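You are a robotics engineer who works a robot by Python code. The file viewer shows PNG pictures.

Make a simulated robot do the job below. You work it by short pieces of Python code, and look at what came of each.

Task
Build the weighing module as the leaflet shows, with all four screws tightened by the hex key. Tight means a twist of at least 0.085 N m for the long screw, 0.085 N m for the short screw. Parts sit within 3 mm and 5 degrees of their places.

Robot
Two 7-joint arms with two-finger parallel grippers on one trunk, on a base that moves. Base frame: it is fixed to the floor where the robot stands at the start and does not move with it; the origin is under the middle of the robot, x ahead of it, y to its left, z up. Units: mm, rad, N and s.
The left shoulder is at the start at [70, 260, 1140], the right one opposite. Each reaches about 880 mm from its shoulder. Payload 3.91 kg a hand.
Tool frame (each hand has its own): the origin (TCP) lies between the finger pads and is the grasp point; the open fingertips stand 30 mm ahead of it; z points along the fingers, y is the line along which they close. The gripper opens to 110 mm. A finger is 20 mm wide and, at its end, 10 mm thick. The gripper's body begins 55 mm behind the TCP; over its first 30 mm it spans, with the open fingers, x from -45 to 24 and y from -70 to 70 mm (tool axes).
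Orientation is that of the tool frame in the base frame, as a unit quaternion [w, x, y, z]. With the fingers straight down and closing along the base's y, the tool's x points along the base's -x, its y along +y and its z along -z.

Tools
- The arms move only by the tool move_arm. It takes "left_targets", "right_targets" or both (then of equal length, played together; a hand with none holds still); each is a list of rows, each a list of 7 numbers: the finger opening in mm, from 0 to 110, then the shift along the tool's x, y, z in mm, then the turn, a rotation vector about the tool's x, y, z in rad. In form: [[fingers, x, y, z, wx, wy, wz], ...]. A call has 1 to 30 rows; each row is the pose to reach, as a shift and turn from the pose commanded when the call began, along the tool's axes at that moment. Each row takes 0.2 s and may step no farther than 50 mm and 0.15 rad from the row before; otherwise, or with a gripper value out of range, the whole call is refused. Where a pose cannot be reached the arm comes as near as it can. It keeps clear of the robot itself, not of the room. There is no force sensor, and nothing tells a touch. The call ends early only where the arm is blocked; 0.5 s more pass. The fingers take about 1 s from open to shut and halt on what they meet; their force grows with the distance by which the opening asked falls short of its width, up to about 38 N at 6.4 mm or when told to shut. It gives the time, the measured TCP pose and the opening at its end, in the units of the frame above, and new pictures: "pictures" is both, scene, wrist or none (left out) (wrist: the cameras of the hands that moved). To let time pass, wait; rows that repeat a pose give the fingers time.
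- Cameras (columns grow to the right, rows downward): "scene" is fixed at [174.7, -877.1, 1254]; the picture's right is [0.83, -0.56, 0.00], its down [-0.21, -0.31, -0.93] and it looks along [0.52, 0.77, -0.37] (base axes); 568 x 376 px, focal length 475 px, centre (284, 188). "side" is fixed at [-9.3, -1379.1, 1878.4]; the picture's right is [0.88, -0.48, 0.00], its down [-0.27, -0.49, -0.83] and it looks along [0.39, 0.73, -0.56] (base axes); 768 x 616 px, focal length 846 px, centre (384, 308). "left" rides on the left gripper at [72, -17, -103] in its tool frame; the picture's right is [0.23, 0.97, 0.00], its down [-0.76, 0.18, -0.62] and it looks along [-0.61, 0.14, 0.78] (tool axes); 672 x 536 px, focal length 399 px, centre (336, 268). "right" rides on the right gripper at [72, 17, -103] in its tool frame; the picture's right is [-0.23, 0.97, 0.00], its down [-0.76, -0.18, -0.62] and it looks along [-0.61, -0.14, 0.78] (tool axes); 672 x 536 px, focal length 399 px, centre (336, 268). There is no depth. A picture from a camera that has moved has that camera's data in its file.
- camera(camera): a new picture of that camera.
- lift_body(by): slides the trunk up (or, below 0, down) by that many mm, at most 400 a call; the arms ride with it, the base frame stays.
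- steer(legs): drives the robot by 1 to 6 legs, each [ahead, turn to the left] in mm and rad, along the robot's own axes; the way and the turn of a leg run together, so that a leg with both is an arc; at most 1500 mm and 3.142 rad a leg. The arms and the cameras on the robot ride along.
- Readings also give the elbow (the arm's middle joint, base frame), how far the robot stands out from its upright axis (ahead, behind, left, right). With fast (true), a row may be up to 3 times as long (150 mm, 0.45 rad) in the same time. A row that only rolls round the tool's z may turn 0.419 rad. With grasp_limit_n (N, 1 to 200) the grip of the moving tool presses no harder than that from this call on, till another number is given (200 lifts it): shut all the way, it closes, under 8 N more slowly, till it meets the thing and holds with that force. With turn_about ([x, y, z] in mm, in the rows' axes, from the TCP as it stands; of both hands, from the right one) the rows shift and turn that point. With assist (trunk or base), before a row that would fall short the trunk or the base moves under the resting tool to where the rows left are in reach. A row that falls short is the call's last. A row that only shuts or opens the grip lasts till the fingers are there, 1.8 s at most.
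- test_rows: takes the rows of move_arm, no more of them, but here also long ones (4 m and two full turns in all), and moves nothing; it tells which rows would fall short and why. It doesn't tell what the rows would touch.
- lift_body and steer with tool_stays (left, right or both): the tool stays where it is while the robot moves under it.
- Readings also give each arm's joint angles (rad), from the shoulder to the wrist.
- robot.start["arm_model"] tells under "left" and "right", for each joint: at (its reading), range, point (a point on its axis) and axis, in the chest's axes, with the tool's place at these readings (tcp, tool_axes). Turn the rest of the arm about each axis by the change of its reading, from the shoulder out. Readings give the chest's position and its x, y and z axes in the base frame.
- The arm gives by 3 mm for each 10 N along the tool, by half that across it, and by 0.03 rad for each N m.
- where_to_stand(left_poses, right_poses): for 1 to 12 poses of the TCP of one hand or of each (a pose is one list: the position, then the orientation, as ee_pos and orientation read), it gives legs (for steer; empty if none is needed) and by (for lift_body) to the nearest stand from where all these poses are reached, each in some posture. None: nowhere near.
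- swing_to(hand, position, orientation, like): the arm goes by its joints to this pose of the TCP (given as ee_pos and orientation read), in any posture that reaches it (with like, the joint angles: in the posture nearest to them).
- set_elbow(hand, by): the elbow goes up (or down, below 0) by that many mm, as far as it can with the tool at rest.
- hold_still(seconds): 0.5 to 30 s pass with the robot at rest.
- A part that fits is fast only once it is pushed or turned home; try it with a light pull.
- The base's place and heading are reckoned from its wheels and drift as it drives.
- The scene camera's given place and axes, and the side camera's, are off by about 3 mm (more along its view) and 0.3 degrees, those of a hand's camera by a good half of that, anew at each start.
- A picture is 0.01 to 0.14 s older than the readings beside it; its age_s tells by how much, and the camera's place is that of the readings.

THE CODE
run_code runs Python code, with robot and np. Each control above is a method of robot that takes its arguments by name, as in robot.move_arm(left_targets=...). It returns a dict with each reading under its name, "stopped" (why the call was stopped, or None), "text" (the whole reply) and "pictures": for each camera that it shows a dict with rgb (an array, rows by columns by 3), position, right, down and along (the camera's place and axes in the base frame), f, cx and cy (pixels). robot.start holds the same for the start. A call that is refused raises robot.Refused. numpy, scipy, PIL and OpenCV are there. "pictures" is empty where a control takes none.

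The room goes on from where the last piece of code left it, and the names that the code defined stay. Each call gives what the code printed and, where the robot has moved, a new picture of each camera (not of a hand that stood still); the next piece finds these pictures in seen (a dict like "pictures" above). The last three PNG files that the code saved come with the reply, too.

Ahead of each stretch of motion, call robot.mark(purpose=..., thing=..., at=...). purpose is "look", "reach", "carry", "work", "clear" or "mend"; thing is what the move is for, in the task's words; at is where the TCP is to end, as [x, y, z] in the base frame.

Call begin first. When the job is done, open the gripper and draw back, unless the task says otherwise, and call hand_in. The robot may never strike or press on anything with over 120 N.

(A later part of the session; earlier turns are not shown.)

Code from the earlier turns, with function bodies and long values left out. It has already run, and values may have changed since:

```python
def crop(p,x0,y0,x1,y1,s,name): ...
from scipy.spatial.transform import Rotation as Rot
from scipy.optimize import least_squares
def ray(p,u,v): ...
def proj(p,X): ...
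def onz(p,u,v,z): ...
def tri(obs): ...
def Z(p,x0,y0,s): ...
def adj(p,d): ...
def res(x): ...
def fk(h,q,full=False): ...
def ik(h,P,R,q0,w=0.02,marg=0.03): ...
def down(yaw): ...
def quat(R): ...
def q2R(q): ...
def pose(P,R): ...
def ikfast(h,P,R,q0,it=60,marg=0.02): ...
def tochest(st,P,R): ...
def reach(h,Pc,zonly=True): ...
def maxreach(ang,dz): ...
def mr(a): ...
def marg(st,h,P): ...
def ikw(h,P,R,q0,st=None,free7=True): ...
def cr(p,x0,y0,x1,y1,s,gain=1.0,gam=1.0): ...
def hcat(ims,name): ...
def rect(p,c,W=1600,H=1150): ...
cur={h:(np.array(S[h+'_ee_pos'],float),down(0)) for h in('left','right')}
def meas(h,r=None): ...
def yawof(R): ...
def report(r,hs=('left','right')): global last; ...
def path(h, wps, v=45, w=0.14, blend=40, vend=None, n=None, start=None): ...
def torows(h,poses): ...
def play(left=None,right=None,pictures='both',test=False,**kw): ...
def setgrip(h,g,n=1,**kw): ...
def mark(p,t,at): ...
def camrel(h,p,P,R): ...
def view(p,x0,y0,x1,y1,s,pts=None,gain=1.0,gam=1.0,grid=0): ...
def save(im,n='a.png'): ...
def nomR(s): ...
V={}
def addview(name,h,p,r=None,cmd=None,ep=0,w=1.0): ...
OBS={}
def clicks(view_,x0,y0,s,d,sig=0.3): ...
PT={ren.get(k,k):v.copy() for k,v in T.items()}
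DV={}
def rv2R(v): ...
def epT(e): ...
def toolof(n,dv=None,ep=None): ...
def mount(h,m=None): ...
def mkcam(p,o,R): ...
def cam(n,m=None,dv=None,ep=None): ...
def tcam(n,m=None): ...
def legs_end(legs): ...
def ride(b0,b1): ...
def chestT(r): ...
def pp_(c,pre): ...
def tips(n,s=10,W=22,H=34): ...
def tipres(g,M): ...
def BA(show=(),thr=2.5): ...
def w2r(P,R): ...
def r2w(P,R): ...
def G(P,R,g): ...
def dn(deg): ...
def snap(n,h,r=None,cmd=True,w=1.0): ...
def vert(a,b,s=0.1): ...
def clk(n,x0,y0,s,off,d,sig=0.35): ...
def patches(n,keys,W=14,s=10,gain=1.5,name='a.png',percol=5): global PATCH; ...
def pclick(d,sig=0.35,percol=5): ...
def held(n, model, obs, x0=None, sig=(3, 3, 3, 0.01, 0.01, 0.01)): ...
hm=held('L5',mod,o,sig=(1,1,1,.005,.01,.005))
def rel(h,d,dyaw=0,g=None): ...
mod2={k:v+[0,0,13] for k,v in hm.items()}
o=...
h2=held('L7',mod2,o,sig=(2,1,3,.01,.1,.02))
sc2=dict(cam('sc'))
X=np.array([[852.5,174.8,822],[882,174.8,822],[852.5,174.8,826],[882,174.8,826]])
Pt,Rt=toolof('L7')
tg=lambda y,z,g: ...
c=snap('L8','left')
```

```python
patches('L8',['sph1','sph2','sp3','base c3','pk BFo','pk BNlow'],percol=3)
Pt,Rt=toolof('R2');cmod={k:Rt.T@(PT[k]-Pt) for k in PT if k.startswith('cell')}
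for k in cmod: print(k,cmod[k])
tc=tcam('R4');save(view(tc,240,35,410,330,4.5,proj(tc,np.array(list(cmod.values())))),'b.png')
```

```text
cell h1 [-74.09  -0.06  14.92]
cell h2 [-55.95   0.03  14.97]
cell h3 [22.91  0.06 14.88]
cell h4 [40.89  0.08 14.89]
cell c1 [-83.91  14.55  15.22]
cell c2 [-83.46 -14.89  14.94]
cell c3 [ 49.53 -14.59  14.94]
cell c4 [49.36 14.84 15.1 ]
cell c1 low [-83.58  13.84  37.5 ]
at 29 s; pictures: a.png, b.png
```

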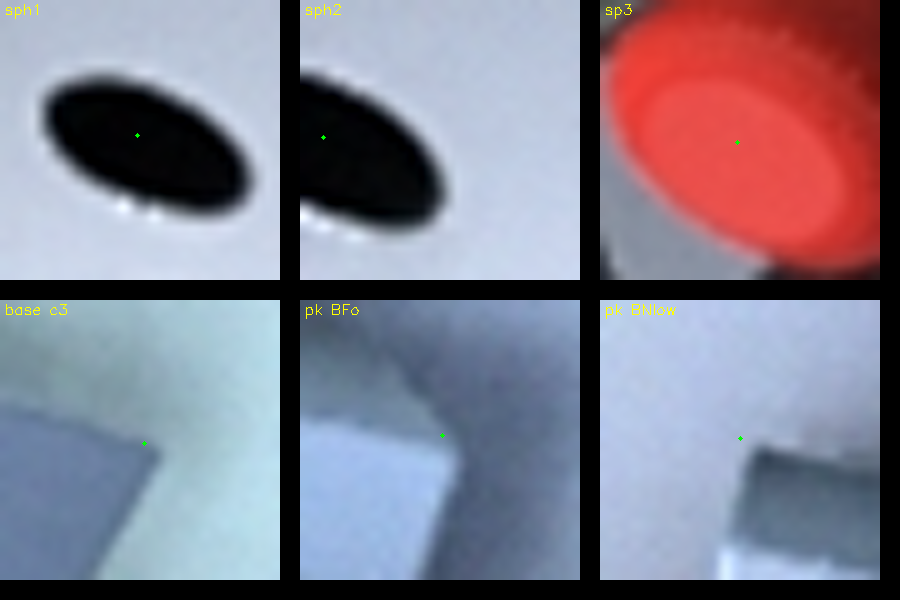

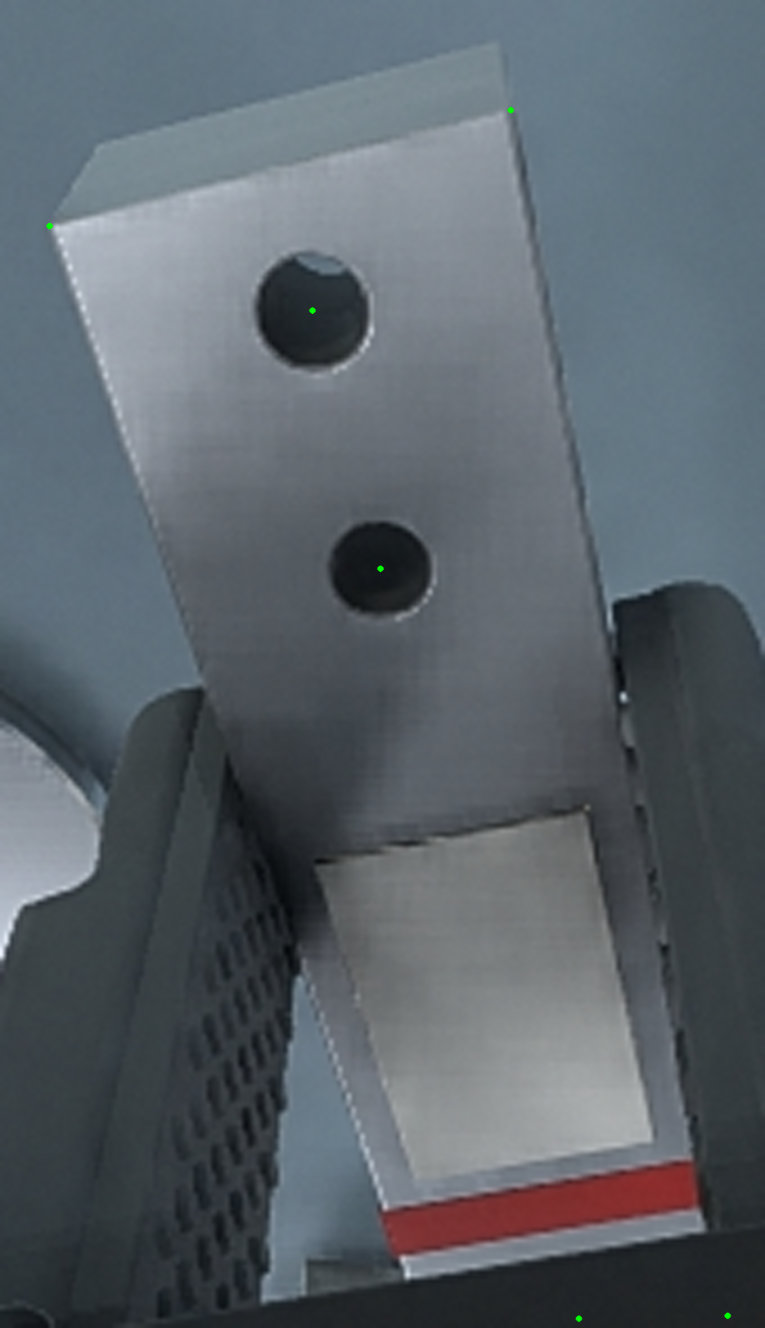

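```python
pclick({'sph1':(146,144),'sp3':(742,159),'base c3':(165,453),'pk BFo':(462,452),'pk BNlow':(756,447)},0.45,percol=3)
clk('L8',255,40,6,0,{'pk BNo':(288,50),'pk BNi':(341,168),'pk BFi':(1016,338),'pk FNo':(163,847),'pk FFo':(846,990),'pk FNi':(216,853),'pk FFi':(790,979)},0.5)
V['L8']['w']=0.5
BA(('pk h',))
c=cam('L8');print([onz(c,255+u/6,40+v/6,822) for u,v in[(632,393),(546,714),(264,800),(752,900)]])
def aim(az,tilt):
    # fingers tilted by tilt toward azimuth az, camera on the far side
    R=dn(az);return R@Rot.from_euler('y',-np.radians(tilt)).as_matrix()
Rpk=aim(-27,35);print(Rpk[:,2],Rpk[:,0])
Ppk=np.array([867,190,918.])-185*np.array([np.cos(np.radians(-27)),np.sin(np.radians(-27)),0])
a=rel('left',[0,-4,6],0,10);b=rel('left',[-15,5,45],0,40)
pl_=path('left',[a,b,G(Ppk,Rpk,90)],v=35,blend=10)
Pch=np.array([867.4,201.6-40.9,874.]);Rch=dn(-89.9)
pr_=[(cur['right'][0],cur['right'][1],0)]*5+path('right',[G(Pch+[0,0,30],Rch,0),G(Pch,Rch,0)],v=35)
play(left=pl_,right=pr_,test=True)
```

```text
chi2 250 n 669 par 276
left [ 0.06  0.9   2.31 -1.15  0.65 -0.22] +- [0.26 0.21 0.39 1.26 1.2  0.96]
right [ 0.9  -1.18 -1.99 -1.32 -1.31 -1.  ] +- [0.28 0.25 0.41 1.45 1.4  1.05]
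ep 1 [-4.77 -3.87 -0.63 -0.44 -0.17 -8.2 ]
pk h1 [867.51 183.58 816.  ] +- [0.65 0.65 0.71]
pk h2 [867.48 201.63 816.08] +- [0.67 0.67 0.73]
[array([867.63, 201.91, 822.  ]), array([867.55, 183.74, 822.  ]), array([852.82, 174.87, 822.  ]), array([882.44, 175.17, 822.  ])]
[ 0.51 -0.26 -0.82] [-0.73  0.37 -0.57]
16 rows: every row is in reach
at 29 s; pictures: scene, side
```

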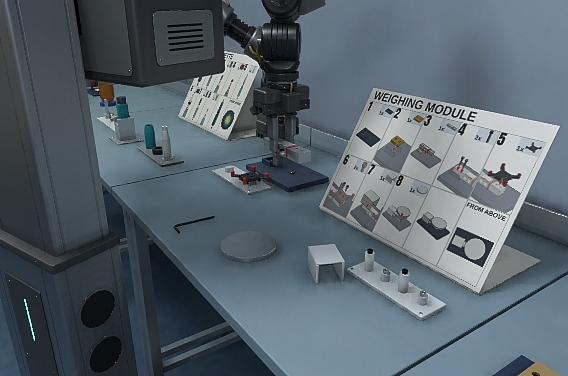

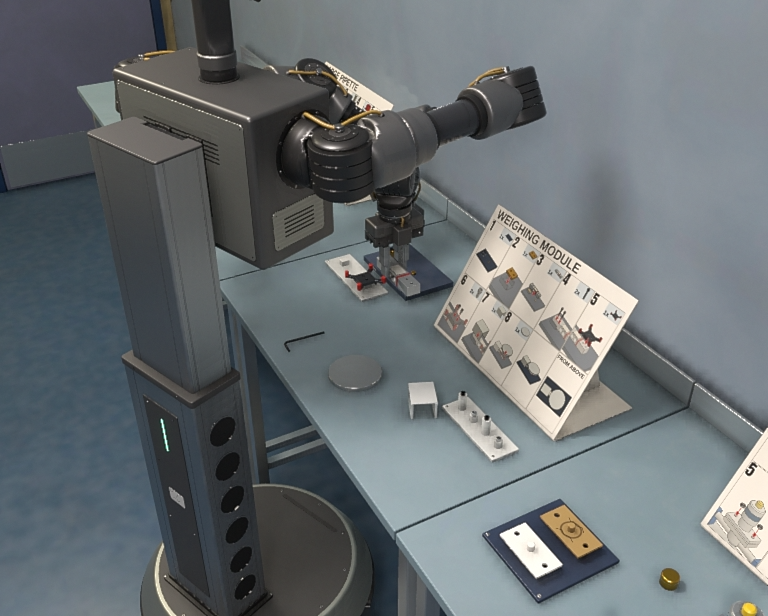

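```python
mark('carry','load cell',w2r(Pch-[0,0,14],Rch)[0])
r=play(left=pl_,right=pr_)
cR=snap('R5','right');cL=snap('L9','left')
save(view(cR,220,15,400,200,7,pp_(cR,('pk ',)),gain=1.5),'a.png')
save(view(cL,220,130,500,320,5,pp_(cL,('pk ','base','stop')),gain=1.7),'b.png')
```

```text
t 33.1 stopped None chest [362.7, -49.4, 1325.7] [363.7, -53.7, 0.374]
  left [703.9 277.9 918.4] err [-0.77  0.43 -0.36] rot(mrad) [ 2.5  -1.65 -3.5 ] w 90.0 q [1.211, 0.857, -1.911, 2.152, -0.438, -0.648, 1.546] elbow [473.1, 557.9, 1220.4]
  right [871.1 161.8 874.2] err [ 0.27 -3.76 -0.48] rot(mrad) [ 2.39 -0.15 -4.29] w 29.2 q [1.417, -0.204, -2.14, 0.965, -1.035, 0.166, -1.517] elbow [818.9, -42.0, 1251.5]
R5 cam-cur [ 1.25 -2.06  1.5 ] meas-cur [ 0.27 -3.76 -0.48]
L9 cam-cur [-1.57 -0.03  0.51] meas-cur [-0.77  0.43 -0.36]
at 33 s; pictures: scene, right, left, side, a.png, b.png
```

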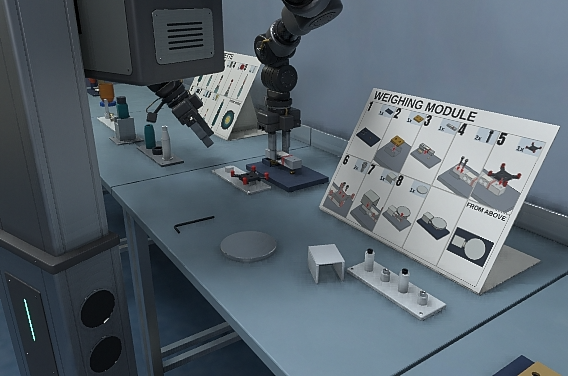

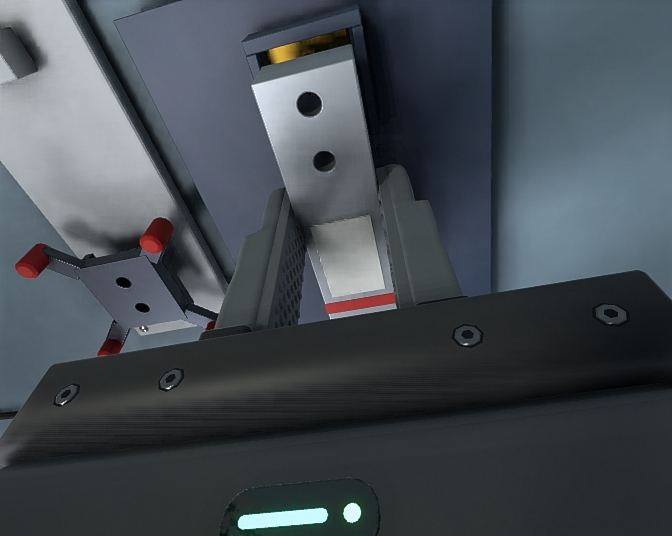

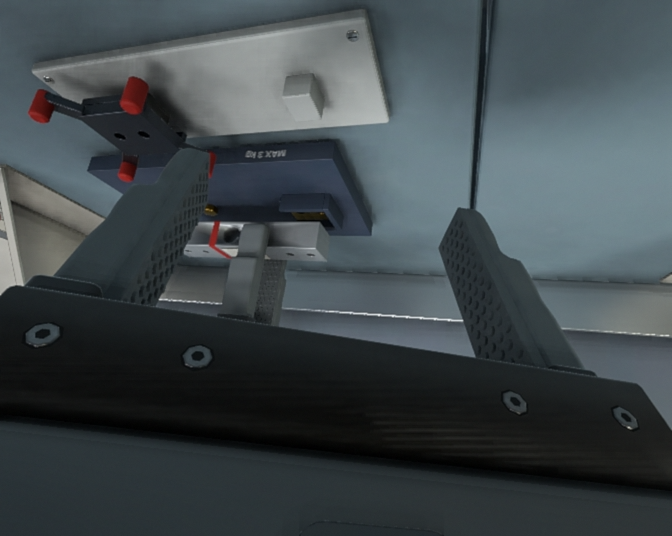

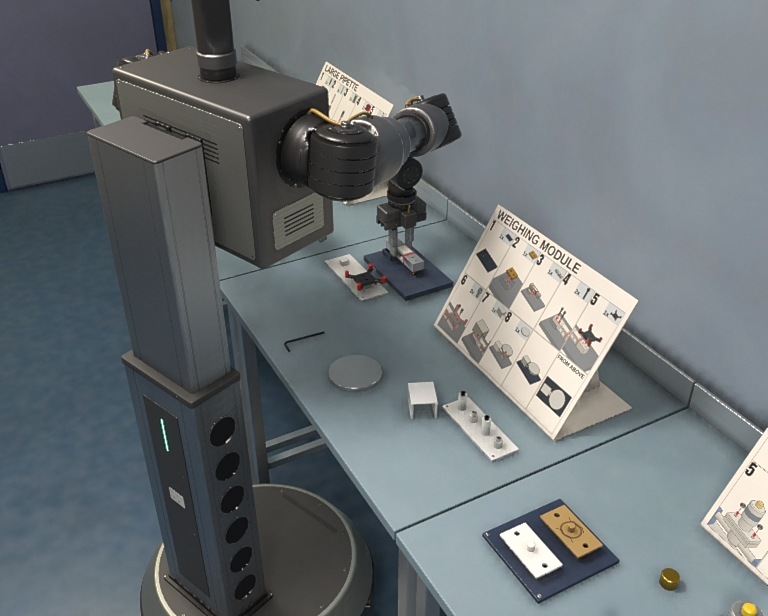

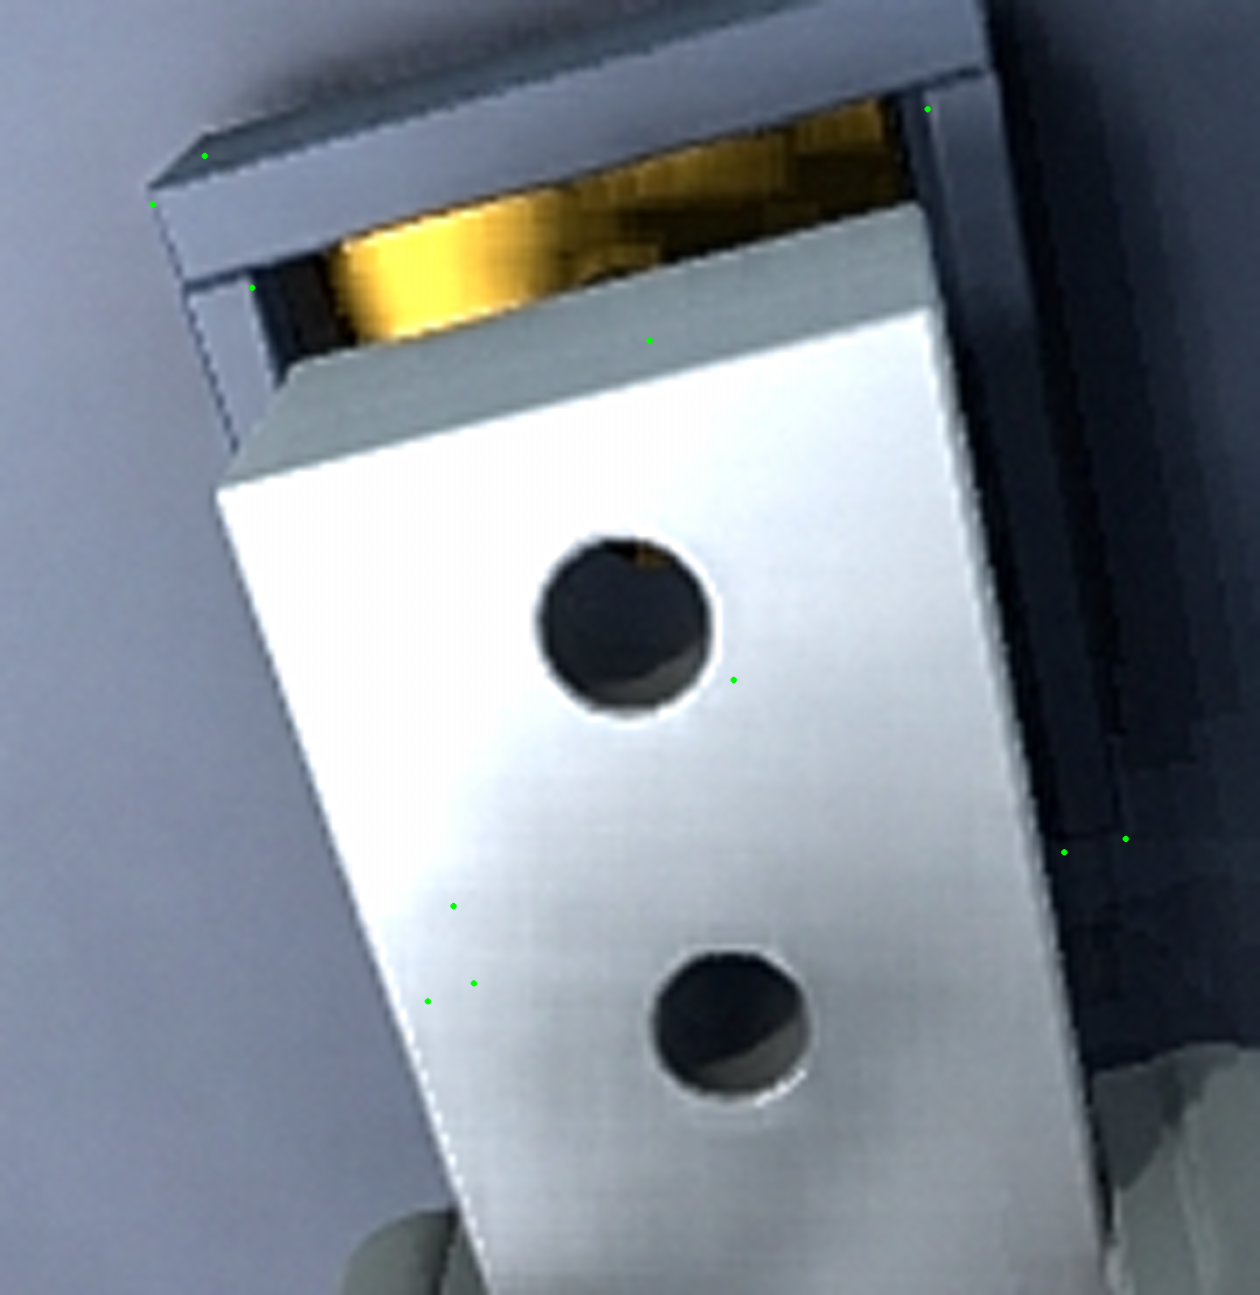

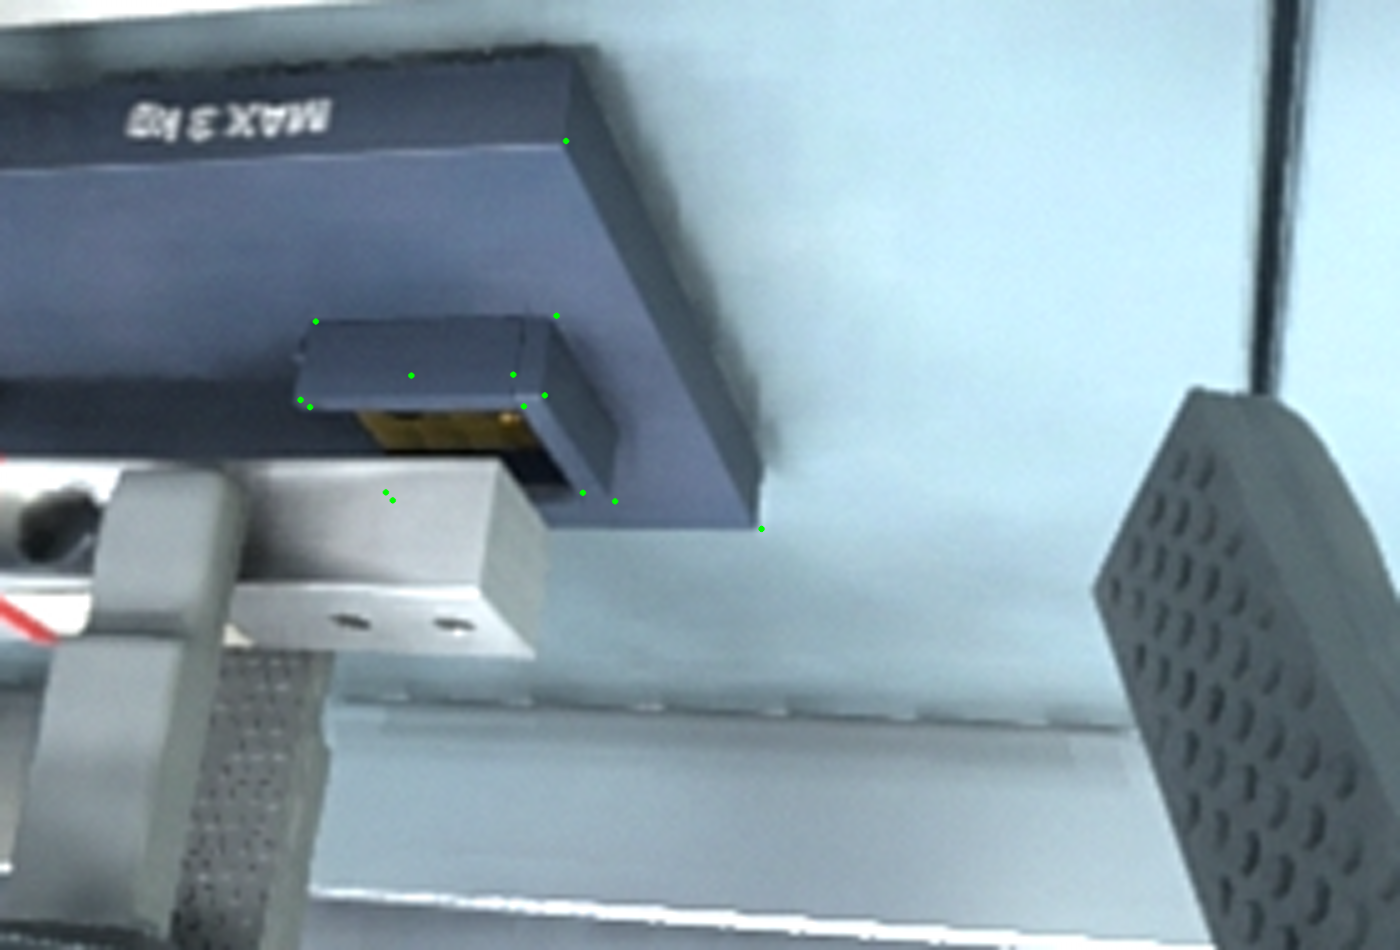

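```python
clk('R5',220,15,7,0,{'pk BNlow':(205,135),'pk BNo':(146,187),'pk BNi':(248,277),'pk BFi':(925,88),'cA h4':(625,625),'cA h3':(731,1025),'cA c3':(214,492),'cA c4':(935,304),'cA c3low':(294,364),'cA c4low':(921,201)})
clk('L9',220,130,5,0,{'base c2':(565,145),'base c3':(760,529),'pk BNlow':(555,316),'pk BNo':(543,397),'pk FNlow':(313,321),'pk FNo':(296,401),'pk BFo':(612,503),'cA h4':(453,624),'cA h3':(350,621),'cA c3':(480,587),'cA c4':(535,660),'cA c3low':(499,458),'cA c4low':(549,528)},0.4)
for k in('h4','h3','c3','c4','c3low','c4low'): PT['cA '+k]=tri([(cam(n),*OBS[(n,'cA '+k)][:2]) for n in('R5','L9')])[0]
patches('R5',['base c2','pk BFo','sph1','sph2','sp2','sp3'],percol=3,name='a.png');PR=PATCH
patches('L9',['base c1','stop','sph1','sph2','sp1','sp2','sp4'],percol=4,name='b.png');PL=PATCH
```

```text
at 33 s; pictures: a.png, b.png
```

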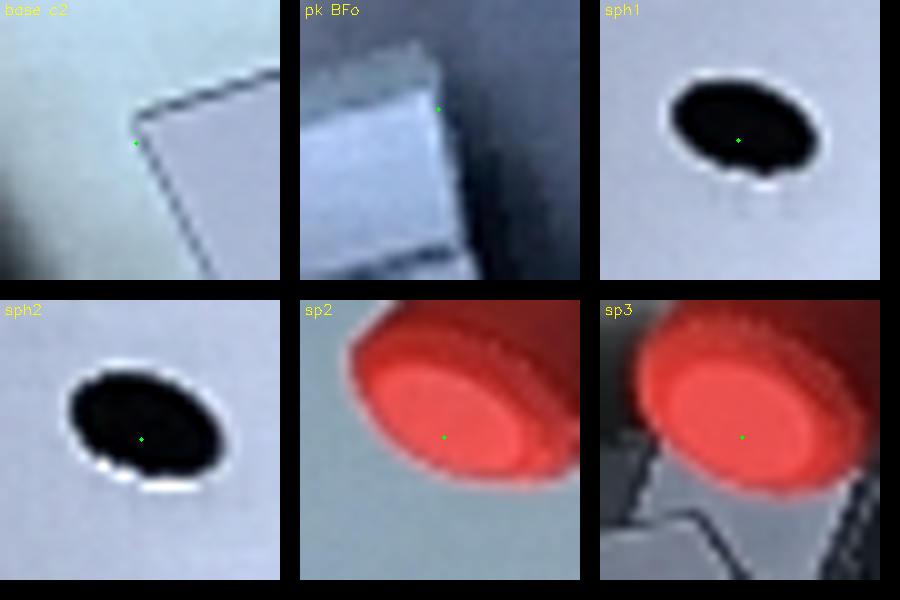

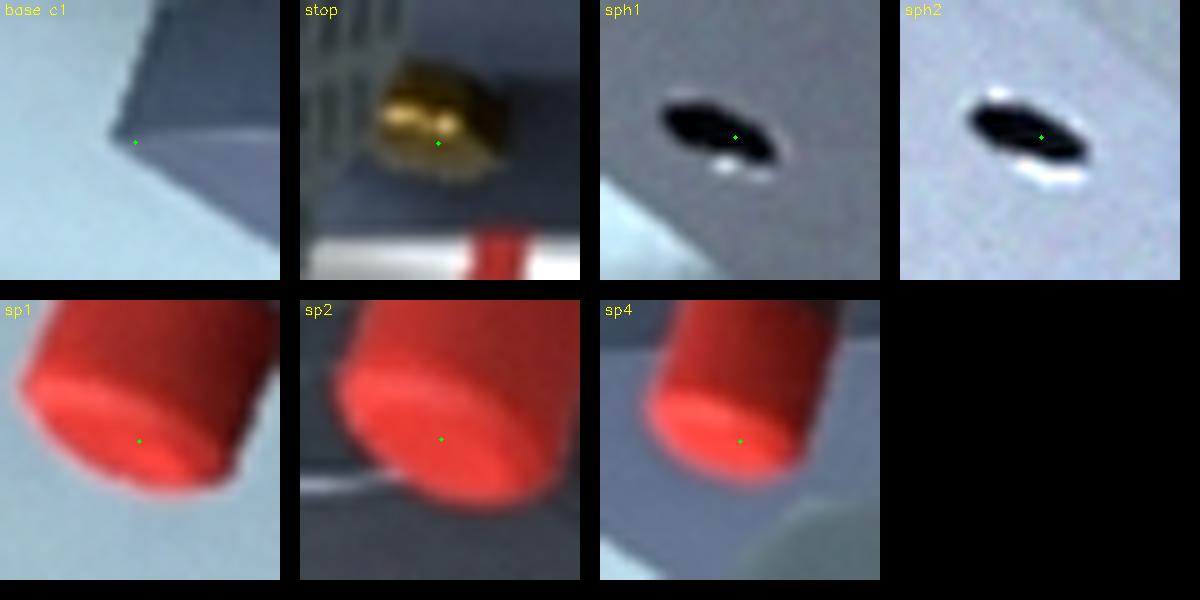

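```python
PATCH=PR;pclick({'base c2':(132,119),'pk BFo':(437,85),'sph1':(745,126),'sph2':(147,425),'sp2':(443,420),'sp3':(742,419)},0.4,3)
PATCH=PL;pclick({'base c1':(107,137),'stop':(432,152),'sph1':(719,134),'sph2':(1028,134),'sp1':(121,447),'sp2':(438,453),'sp4':(720,449)},0.45,4)
V['R5']['w']=0.6
BA(('pk h','cA','pk BN','pk BF','stop'))
Pt,Rt=toolof('R5');print('tool',Pt,yawof(Rt),Rt[:,2]*1000,'cmd',r2w(*cur['right'])[0],yawof(r2w(*cur['right'])[1]))
for k in cmod: print(k,Pt+Rt@cmod[k])
Pt,Rt=toolof('L9');print('tool',Pt,'cmd',r2w(*cur['left'])[0],Rot.from_matrix(Rt@r2w(*cur['left'])[1].T).as_rotvec()*1000)
print({k:v for k,v in DV.items()})
```

```text
chi2 301 n 753 par 306
left [ 0.1   0.69  2.31 -1.47  1.8   0.13] +- [0.24 0.19 0.35 1.14 1.07 0.89]
right [ 0.93 -1.08 -2.01 -1.54 -1.91 -1.02] +- [0.27 0.24 0.38 1.35 1.34 1.01]
ep 1 [-4.5  -3.75 -0.77 -0.46 -0.41 -7.34]
cA c3 [853.01 207.76 858.62] +- [0.56 0.58 0.65]
cA c3low [853.2  207.95 837.33] +- [0.55 0.58 0.66]
cA c4 [882.89 207.98 859.76] +- [0.57 0.61 0.7 ]
cA c4low [882.93 207.63 836.42] +- [0.57 0.6  0.71]
cA h3 [867.88 181.05 859.22] +- [0.55 0.6  0.67]
cA h4 [867.9  199.02 859.2 ] +- [0.56 0.6  0.67]
pk BFi [884.03 211.02 829.83] +- [0.57 0.6  0.61]
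pk BFo [887.1  215.81 829.98] +- [0.57 0.6  0.61]
pk BNi [850.89 211.04 830.  ] +- [0.54 0.57 0.6 ]
pk BNlow [847.74 215.48 816.31] +- [0.54 0.57 0.6 ]
pk BNo [847.53 215.53 829.93] +- [0.54 0.57 0.6 ]
pk h1 [867.63 183.86 815.96] +- [0.61 0.62 0.66]
pk h2 [867.58 201.92 816.05] +- [0.63 0.64 0.67]
stop [867.79  96.64 822.14] +- [0.64 0.59 0.69]
tool [867.87 158.33 874.54] -90.09326667206635 [   -0.14     0.1  -1000.  ] cmd [867.53 160.92 873.89] -89.85064806693515
cell h1 [867.69  84.24 859.61]
cell h2 [867.8  102.38 859.57]
cell h3 [867.96 181.25 859.66]
cell h4 [868.01 199.22 859.65]
cell c1 [882.28  74.4  859.3 ]
cell c2 [852.84  74.9  859.59]
cell c3 [853.35 207.88 859.6 ]
cell c4 [882.78 207.67 859.44]
cell c1 low [881.57  74.73 837.03]
tool [701.63 274.12 917.39] cmd [702.18 274.07 917.85] [ 2.34 -2.41  0.98]
{'L0': array([ 0.49,  0.11,  0.54, -0.67, -0.63,  1.39]), 'L1': array([-0.16, -0.28,  0.09, -1.49,  0.5 , -0.28]), 'R0': array([-0.17, -0.23,  0.31, -1.09, -0.33, -0.31]), 'R1': array([ 0.06,  0.47, -0.34, -0.07,  0.39,  1.6 ]), 'R2': array([-0.28, -0.1 , -0.19,  0.04,  0.08, -0.12]), 'L2': array([ 0.07,  0.05, -0.13,  0.33, -0.07,  0.06]), 'L3': array([ 0.15,  0.28,  0.12,  0.49, -0.23,  0.23]), 'R4': array([ 0.2 ,  0.06, -0.03,  0.06, -0.29,  0.07]), 'L4': array([ 0.01, -0.07, -0.05, -0.26, -0.05,  0.46]), 'L5': array([-0.22,  0.23,  0.09,  0.17,  0.07, -0.56]), 'L6': array([-0.15,  0.03,  0.01, -0.13, -0.05, -1.45]), 'L7': array([-0.06, -0.26,  0.06,  0.05, -0.21, -0.3 ]), 'L8': array([-0.45,  0.17, -0.5 , -1.21,  0.07, -0.31]), 'L9': array([ 0.23, -0.09, -0.5 ,  0.49, -0.66,  2.04]), 'R5': array([-0.15, -0.65,  0.31, -0.5 ,  0.99, -1.45])}
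at 33 s; pictures: none, as the robot has not moved
```

```python
def sync(h,n): cur[h]=w2r(*toolof(n))
sync('right','R5');sync('left','L9')
r=play(right=[rel('right',[-0.1,1.8,-2],0.15),rel('right',[-0.16,2.6,-5],0.26),rel('right',[-0.16,2.6,-6.8],0.26)],pictures='wrist')
cR=snap('R6','right')
pL=robot.camera(camera='left')['pictures']['left'];cL=dict(cam('L9'));cL['rgb']=pL['rgb']
def lcam(n='L9'):
    c=dict(cam(n));c['rgb']=robot.camera(camera=V[n]['h'])['pictures'][V[n]['h']]['rgb'];return c
hcat([view(cR,225,5,385,135,6,pp_(cR,('pk B',)),gain=1.5),view(cL,270,180,350,265,8,pp_(cL,('pk B','pk FN')),gain=1.7)],'a.png')
```

```text
t 34.1 stopped None chest [362.4, -49.7, 1325.7] [363.7, -53.7, 0.374]
  right [871.3 167.4 867.7] err [ 0.3   1.83 -0.83] rot(mrad) [ 5.11 -3.36  6.72] w 29.2 q [1.4, -0.222, -2.155, 0.925, -1.023, 0.176, -1.538] elbow [815.8, -37.7, 1246.2]
R6 cam-cur [-1.01  0.92 -0.02] meas-cur [ 0.3   1.83 -0.83]
at 34 s; pictures: scene, right, side, a.png
```

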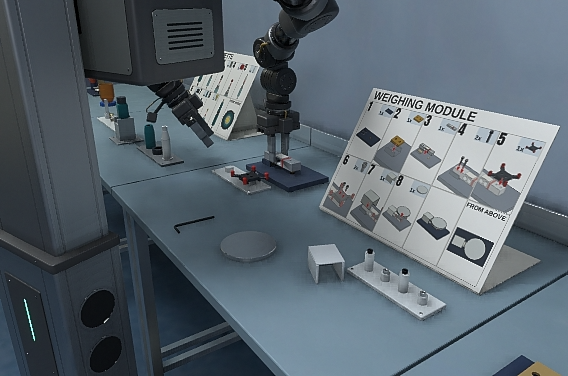

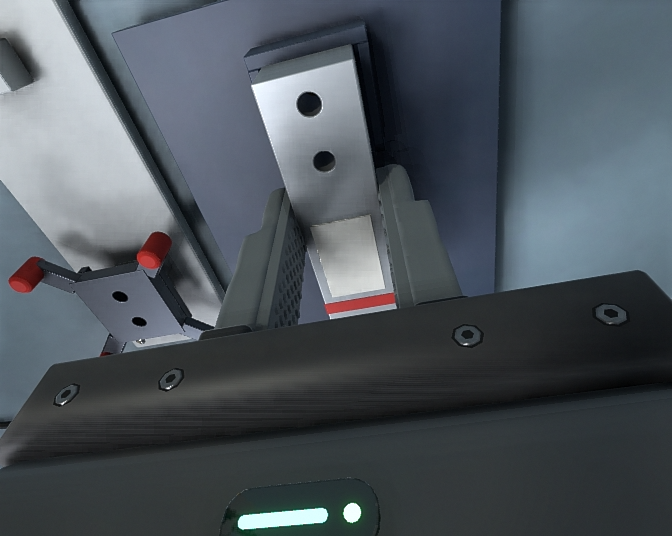

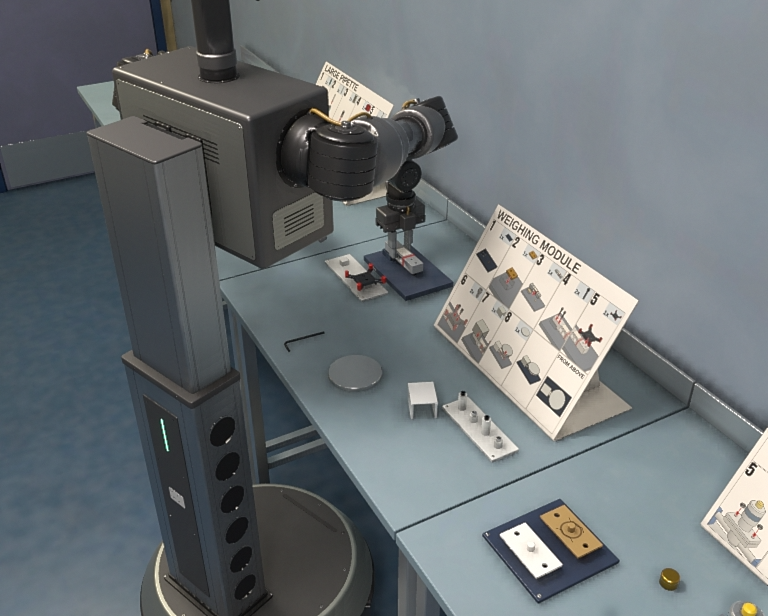

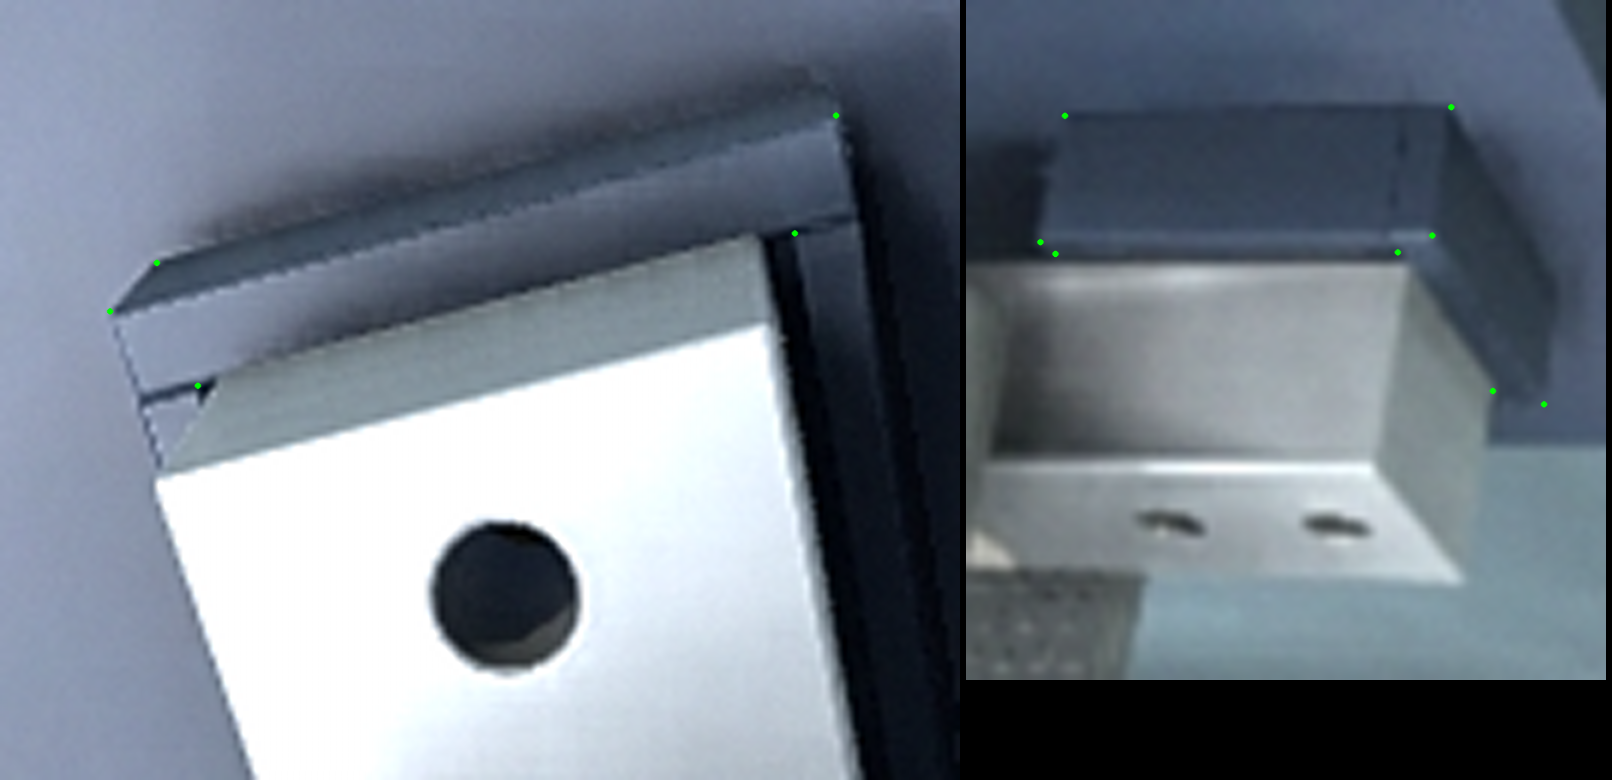

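```python
clk('R6',225,5,6,0,{'pk BNlow':(160,261),'pk BNo':(110,312),'pk BNi':(199,388),'pk BFi':(795,231),'pk BFo':(838,113)})
patches('R6',['base c2','sph1','sph2','sp2','sp3'],percol=5,name='a.png')
```

```text
at 34 s; pictures: a.png
```

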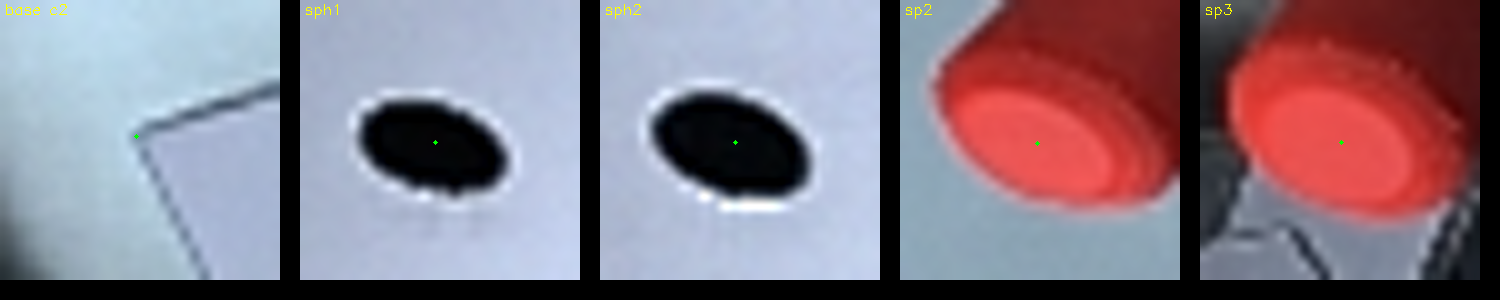

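```python
pclick({'base c2':(134,134),'sph1':(433,146),'sph2':(731,144),'sp2':(1031,141),'sp3':(1332,142)},0.4,5)
def PNP(n,sp=0.6,sr=2.5):
    l=[(k,o) for (m,k),o in OBS.items() if m==n and k in PT];X=np.array([PT[k] for k,_ in l]);o=np.array([a for _,a in l])
    r=least_squares(lambda d:np.concatenate([((proj(cam(n,dv=d),X)-o[:,:2])/o[:,2:]).ravel(),d/np.array([sp]*3+[sr]*3)]),np.zeros(6))
    DV[n]=r.x;Pt,Rt=toolof(n);C=r2w(*cur[V[n]['h']])
    print(n,'tool',Pt,'yaw',round(yawof(Rt),2),'tilt',Rt[:2,2]*1000,'| -cmd',Pt-C[0],Rot.from_matrix(Rt@C[1].T).as_rotvec()*1000,'maxres',np.abs(r.fun[:-6]).max().round(1));return Pt,Rt
Pt,Rt=PNP('R6')
for k in('cell h1','cell h4','cell c3','cell c4'): print(k,Pt+Rt@cmod[k])
cR=cam('R6')
print(tri([(cR,225+506/6,5+597/6),(cL,270+(1336-966)/8,180+527/8)]),tri([(cR,225+220/6,5+374/6),(cL,270+(1409-966)/8,180+263/8)]))
```

```text
R6 tool [867.46 161.75 867.15] yaw -89.6 tilt [0.79 3.71] | -cmd [-0.25  0.82 -0.58] [ 3.61 -0.94  4.15] maxres 1.5
cell h1 [867.93  87.71 851.96]
cell h4 [867.26 202.7  852.42]
cell c3 [852.53 211.23 852.39]
cell c4 [881.96 211.27 852.25]
(array([867.16, 202.46, 851.92]), array([ 0.  , -0.03, -0.08,  0.01])) (array([852.35, 211.41, 830.44]), array([ 0.01, -0.17, -0.45,  0.04]))
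at 34 s; pictures: none, as the robot has not moved
```

```python
sync('right','R6')
d=[0.15,-0.95]
r=play(right=[rel('right',d+[0],-0.22),rel('right',d+[-1],-0.22),rel('right',d+[-4],-0.22),rel('right',d+[-6.8],-0.22),rel('right',d+[-8.0],-0.22)],pictures='wrist')
cR=snap('R7','right');cL=lcam()
hcat([view(cR,225,5,385,135,6,pp_(cR,('pk B',)),gain=1.5),view(cL,270,180,350,265,8,pp_(cL,('pk B','pk FN')),gain=1.7)],'a.png')
patches('R7',['base c2','sph1','sph2','sp2','sp3'],percol=5,name='b.png')
```

```text
t 35.3 stopped None chest [362.1, -50.0, 1324.9] [363.7, -53.7, 0.374]
  right [870.5 165.5 864.7] err [-0.4   0.06  4.75] rot(mrad) [4.31 0.41 0.76] w 29.3 q [1.391, -0.223, -2.159, 0.911, -1.016, 0.176, -1.545] elbow [812.0, -36.9, 1244.9]
R7 cam-cur [0.38 0.01 4.84] meas-cur [-0.4   0.06  4.75]
at 35 s; pictures: scene, right, side, a.png, b.png
```

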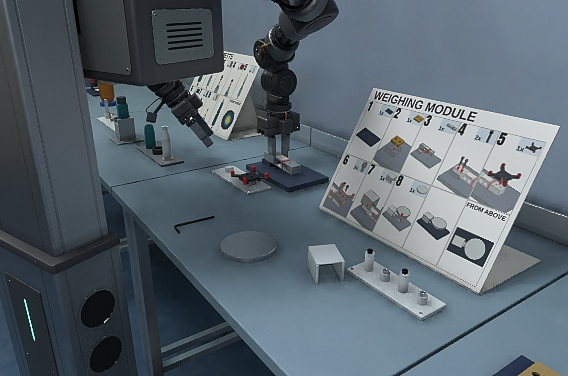

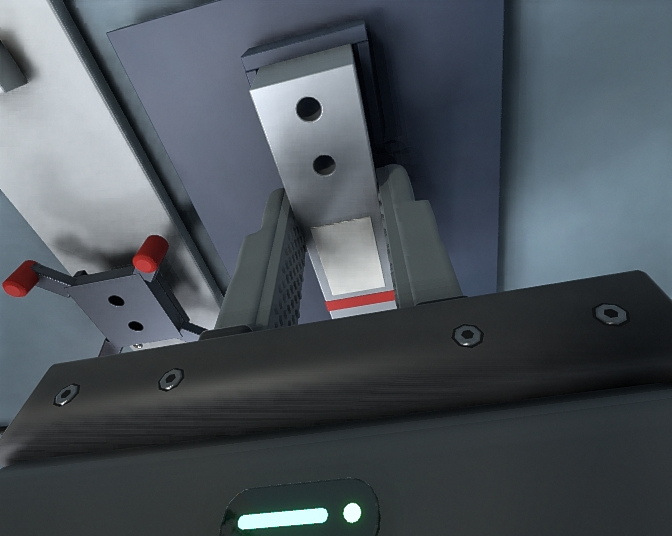

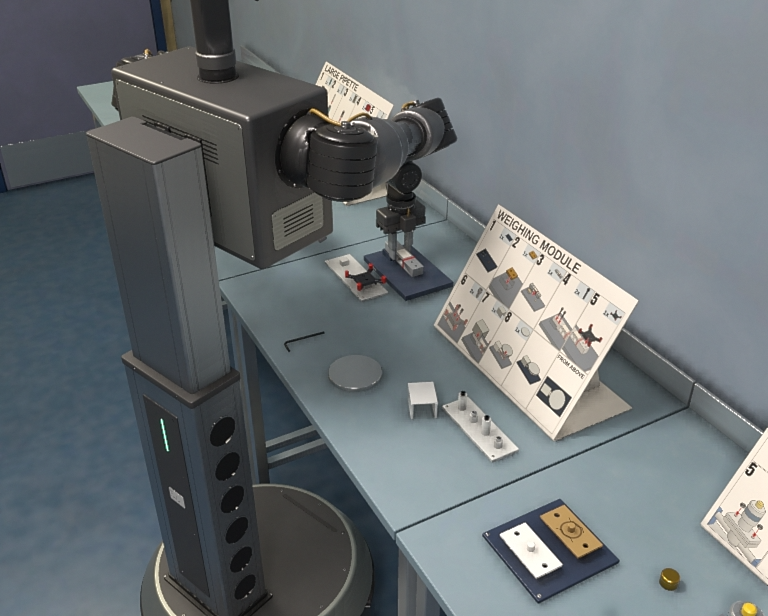

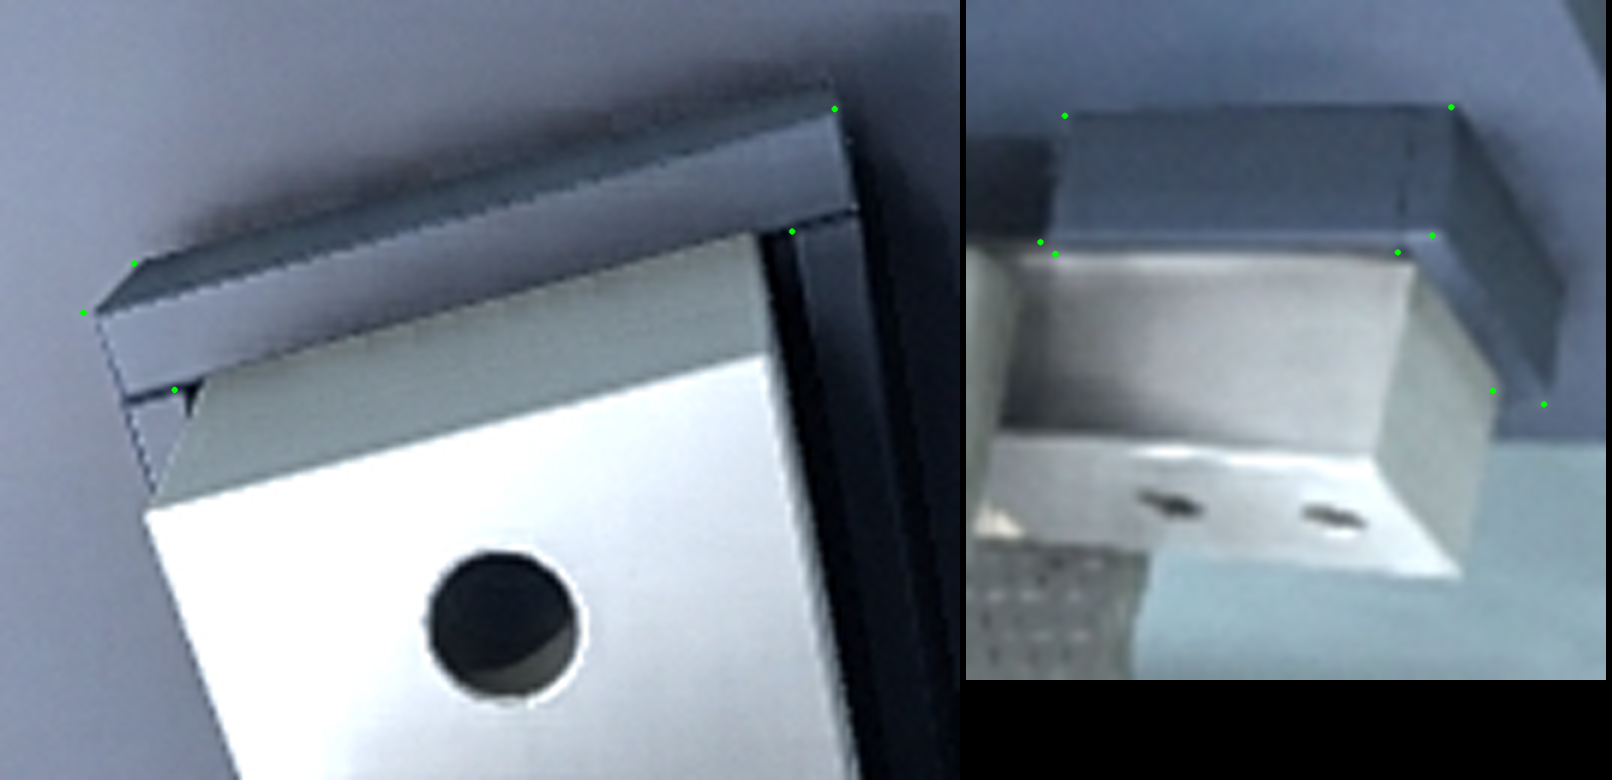

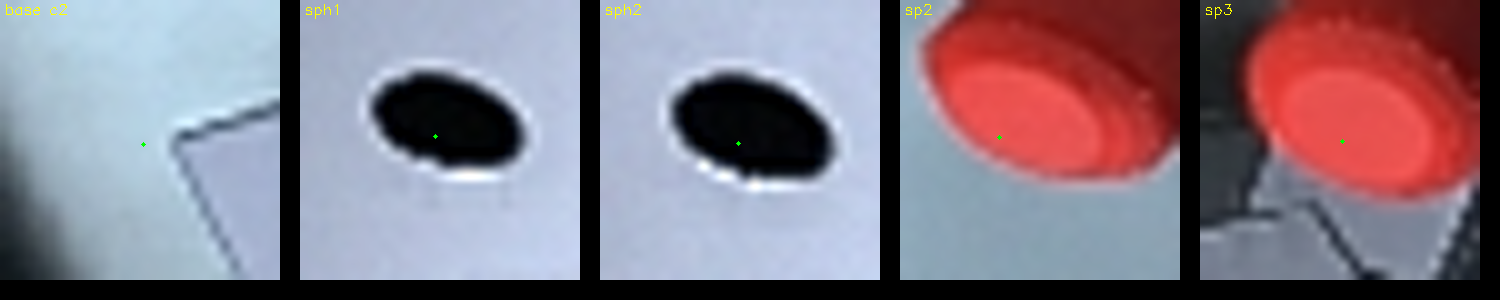

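```python
pclick({'base c2':(171,137),'sph1':(447,120),'sph2':(752,125),'sp2':(1022,115),'sp3':(1355,127)},0.4,5)
clk('R7',225,5,6,0,{'pk BNlow':(144,261),'pk BNo':(94,311),'pk BNi':(184,388),'pk BFi':(795,229),'pk BFo':(837,108)})
V['R7']['P']=np.mean(V['R7']['all'][:2],0)
Pt,Rt=PNP('R7')
# add the label corners and lower corners to the cell's model, from the picture at the first grasp
tc=tcam('R4')
def tz(u,v,z): 
    o,d=ray(tc,u,v);return o+d*(z-o[2])/d[2]
for k,(a,b) in {'lab1':(315,861),'lab2':(589,808),'band1':(381,1211),'band2':(694,1160)}.items(): cmod[k]=tz(240+a/4.5,35+b/4.5,14.6)
cmod['c3low']=np.array([49.6,-14.7,37.1]);cmod['c4low']=np.array([49.5,14.8,37.1])
print(proj(tc,np.array([cmod['c3low'],cmod['c4low']]))*4.5-np.array([240,35])*4.5)
save(view(tcam('R7'),240,35,410,330,4.5,proj(tc,np.array(list(cmod.values())))),'b.png')
```

```text
R7 tool [867.47 160.96 863.64] yaw -89.63 tilt [0.84 7.19] | -cmd [-0.14  0.16  4.49] [ 3.48 -0.06  3.21] maxres 1.1
[[ 99.26 144.1 ]
 [499.29  40.66]]
at 35 s; pictures: b.png
```

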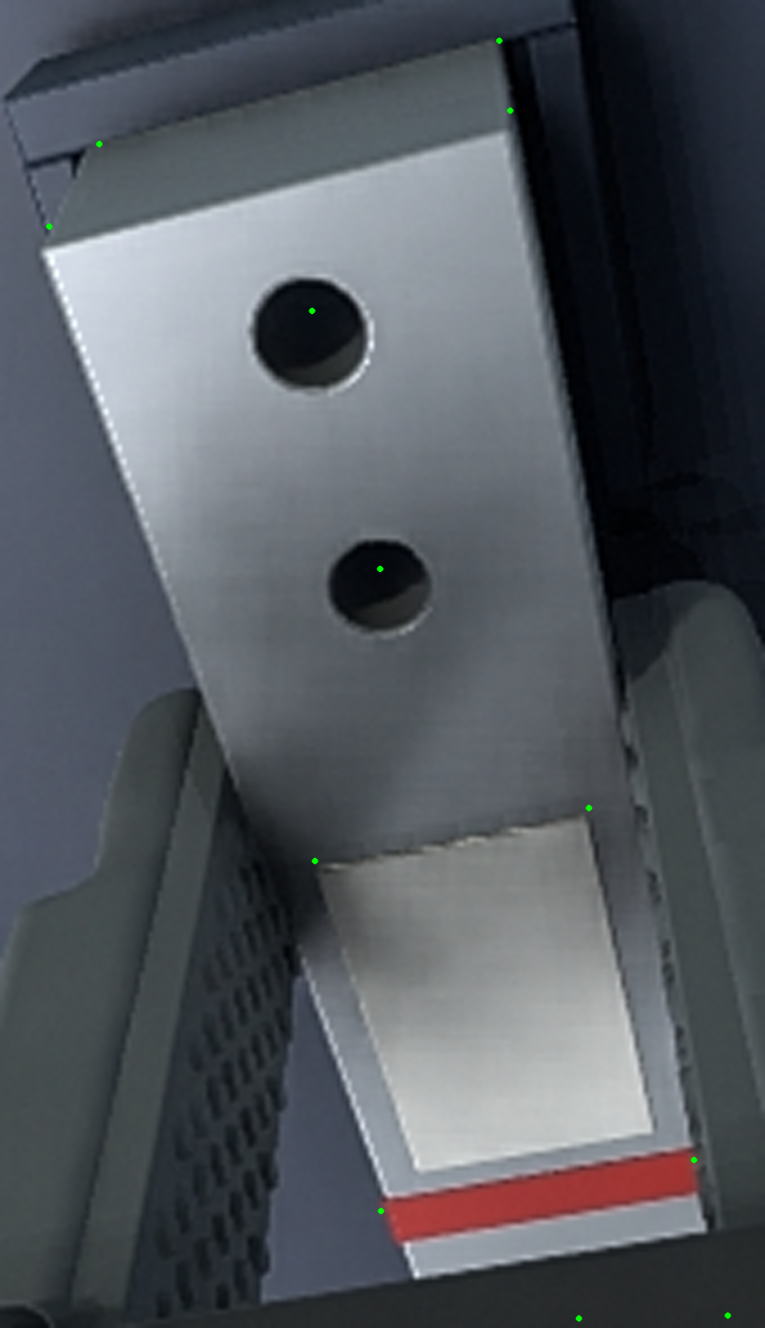

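```python
o={k:(240+a/4.5,35+b/4.5) for k,(a,b) in {'cell h4':(311,334),'cell h3':(380,586),'cell c3':(42,249),'cell c4':(510,128),'lab1':(318,869),'lab2':(585,815),'band1':(384,1200),'band2':(692,1149),'c3low':(96,145),'c4low':(498,40)}.items()}
cm2=held('R7',cmod,o,sig=(2,0.2,2,.003,.2,.003))
for k in('cell h1','cell h4','c3low','c4low','cell c1 low'): print(k,cm2[k],Pt+Rt@cm2[k])
cL=lcam();print(proj(cL,np.array([Pt+Rt@cm2[k] for k in('cell h4','cell h3','cell c3','c3low')]))*8-np.array([270*8-966,180*8]))
```

```text
held [-0.   -0.04  0.08] [-4.33 50.2  -1.76] res 1.050414648631829
cell h1 [-74.61  -0.01  18.73] [867.96  86.49 844.38]
cell h4 [40.23 -0.08 12.93] [867.14 201.28 851.  ]
c3low [ 50.02 -14.78  34.74] [852.39 211.13 829.25]
c4low [49.97 14.72 34.62] [881.89 211.27 829.4 ]
cell c1 low [-82.93  14.01  41.7 ] [882.04  78.42 821.36]
[[1325.42  518.12]
 [1160.41  505.79]
 [1359.29  465.75]
 [1404.52  252.23]]
at 35 s; pictures: none, as the robot has not moved
```

```python
Rl=dn(-89.95)@rv2R(np.array([0,-0.0502,0]))
print(Rl@(cm2['cell h1']-cm2['cell h4']))
def cellpose(dy,dz): return np.array([867.6,201.9+dy,844.3+dz])-Rl@cm2['cell h4']
Rn=r2w(*cur['right'])[1];Pn=r2w(*cur['right'])[0]
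half=Rot.from_matrix([Rn,Rl]).mean().as_matrix()
print(Pn,cellpose(-2,8.5),cellpose(-2,1))
rows=[G(Pn+[0,0,5.5],Rn,0),G((Pn+[0,0,5.5]+cellpose(-2,9))/2,half,0),G(cellpose(-2.2,8.8),Rl,0),G(cellpose(-2.2,7),Rl,0),G(cellpose(-2.0,4),Rl,0),G(cellpose(-1.8,2),Rl,0)]
play(right=rows,test=True)
mark('mend','load cell',w2r(cellpose(0,0),Rl)[0])
r=play(right=rows,pictures='wrist')
cR=snap('R8','right');cL=lcam()
hcat([view(cR,225,0,385,130,6,pp_(cR,('pk B',)),gain=1.5),view(cL,270,180,350,265,8,pp_(cL,('pk B','pk FN')),gain=1.7)],'a.png')
patches('R8',['base c2','sph1','sph2','sp2','sp3'],percol=5,name='b.png')
```

```text
[   0.17 -114.99   -0.03]
[867.61 160.8  859.15] [867.72 160.37 867.73] [867.72 160.37 860.23]
6 rows: every row is in reach
t 36.9 stopped None chest [362.7, -49.4, 1326.2] [363.7, -53.7, 0.374]
  right [870.5 166.7 861.2] err [-0.51  1.49 -0.82] rot(mrad) [-8.26 -4.51 -1.03] w 29.2 q [1.356, -0.288, -2.159, 0.773, -1.107, 0.206, -1.611] elbow [792.2, -18.1, 1235.1]
R8 cam-cur [-1.09  0.75 -0.27] meas-cur [-0.51  1.49 -0.82]
at 37 s; pictures: scene, right, side, a.png, b.png
```

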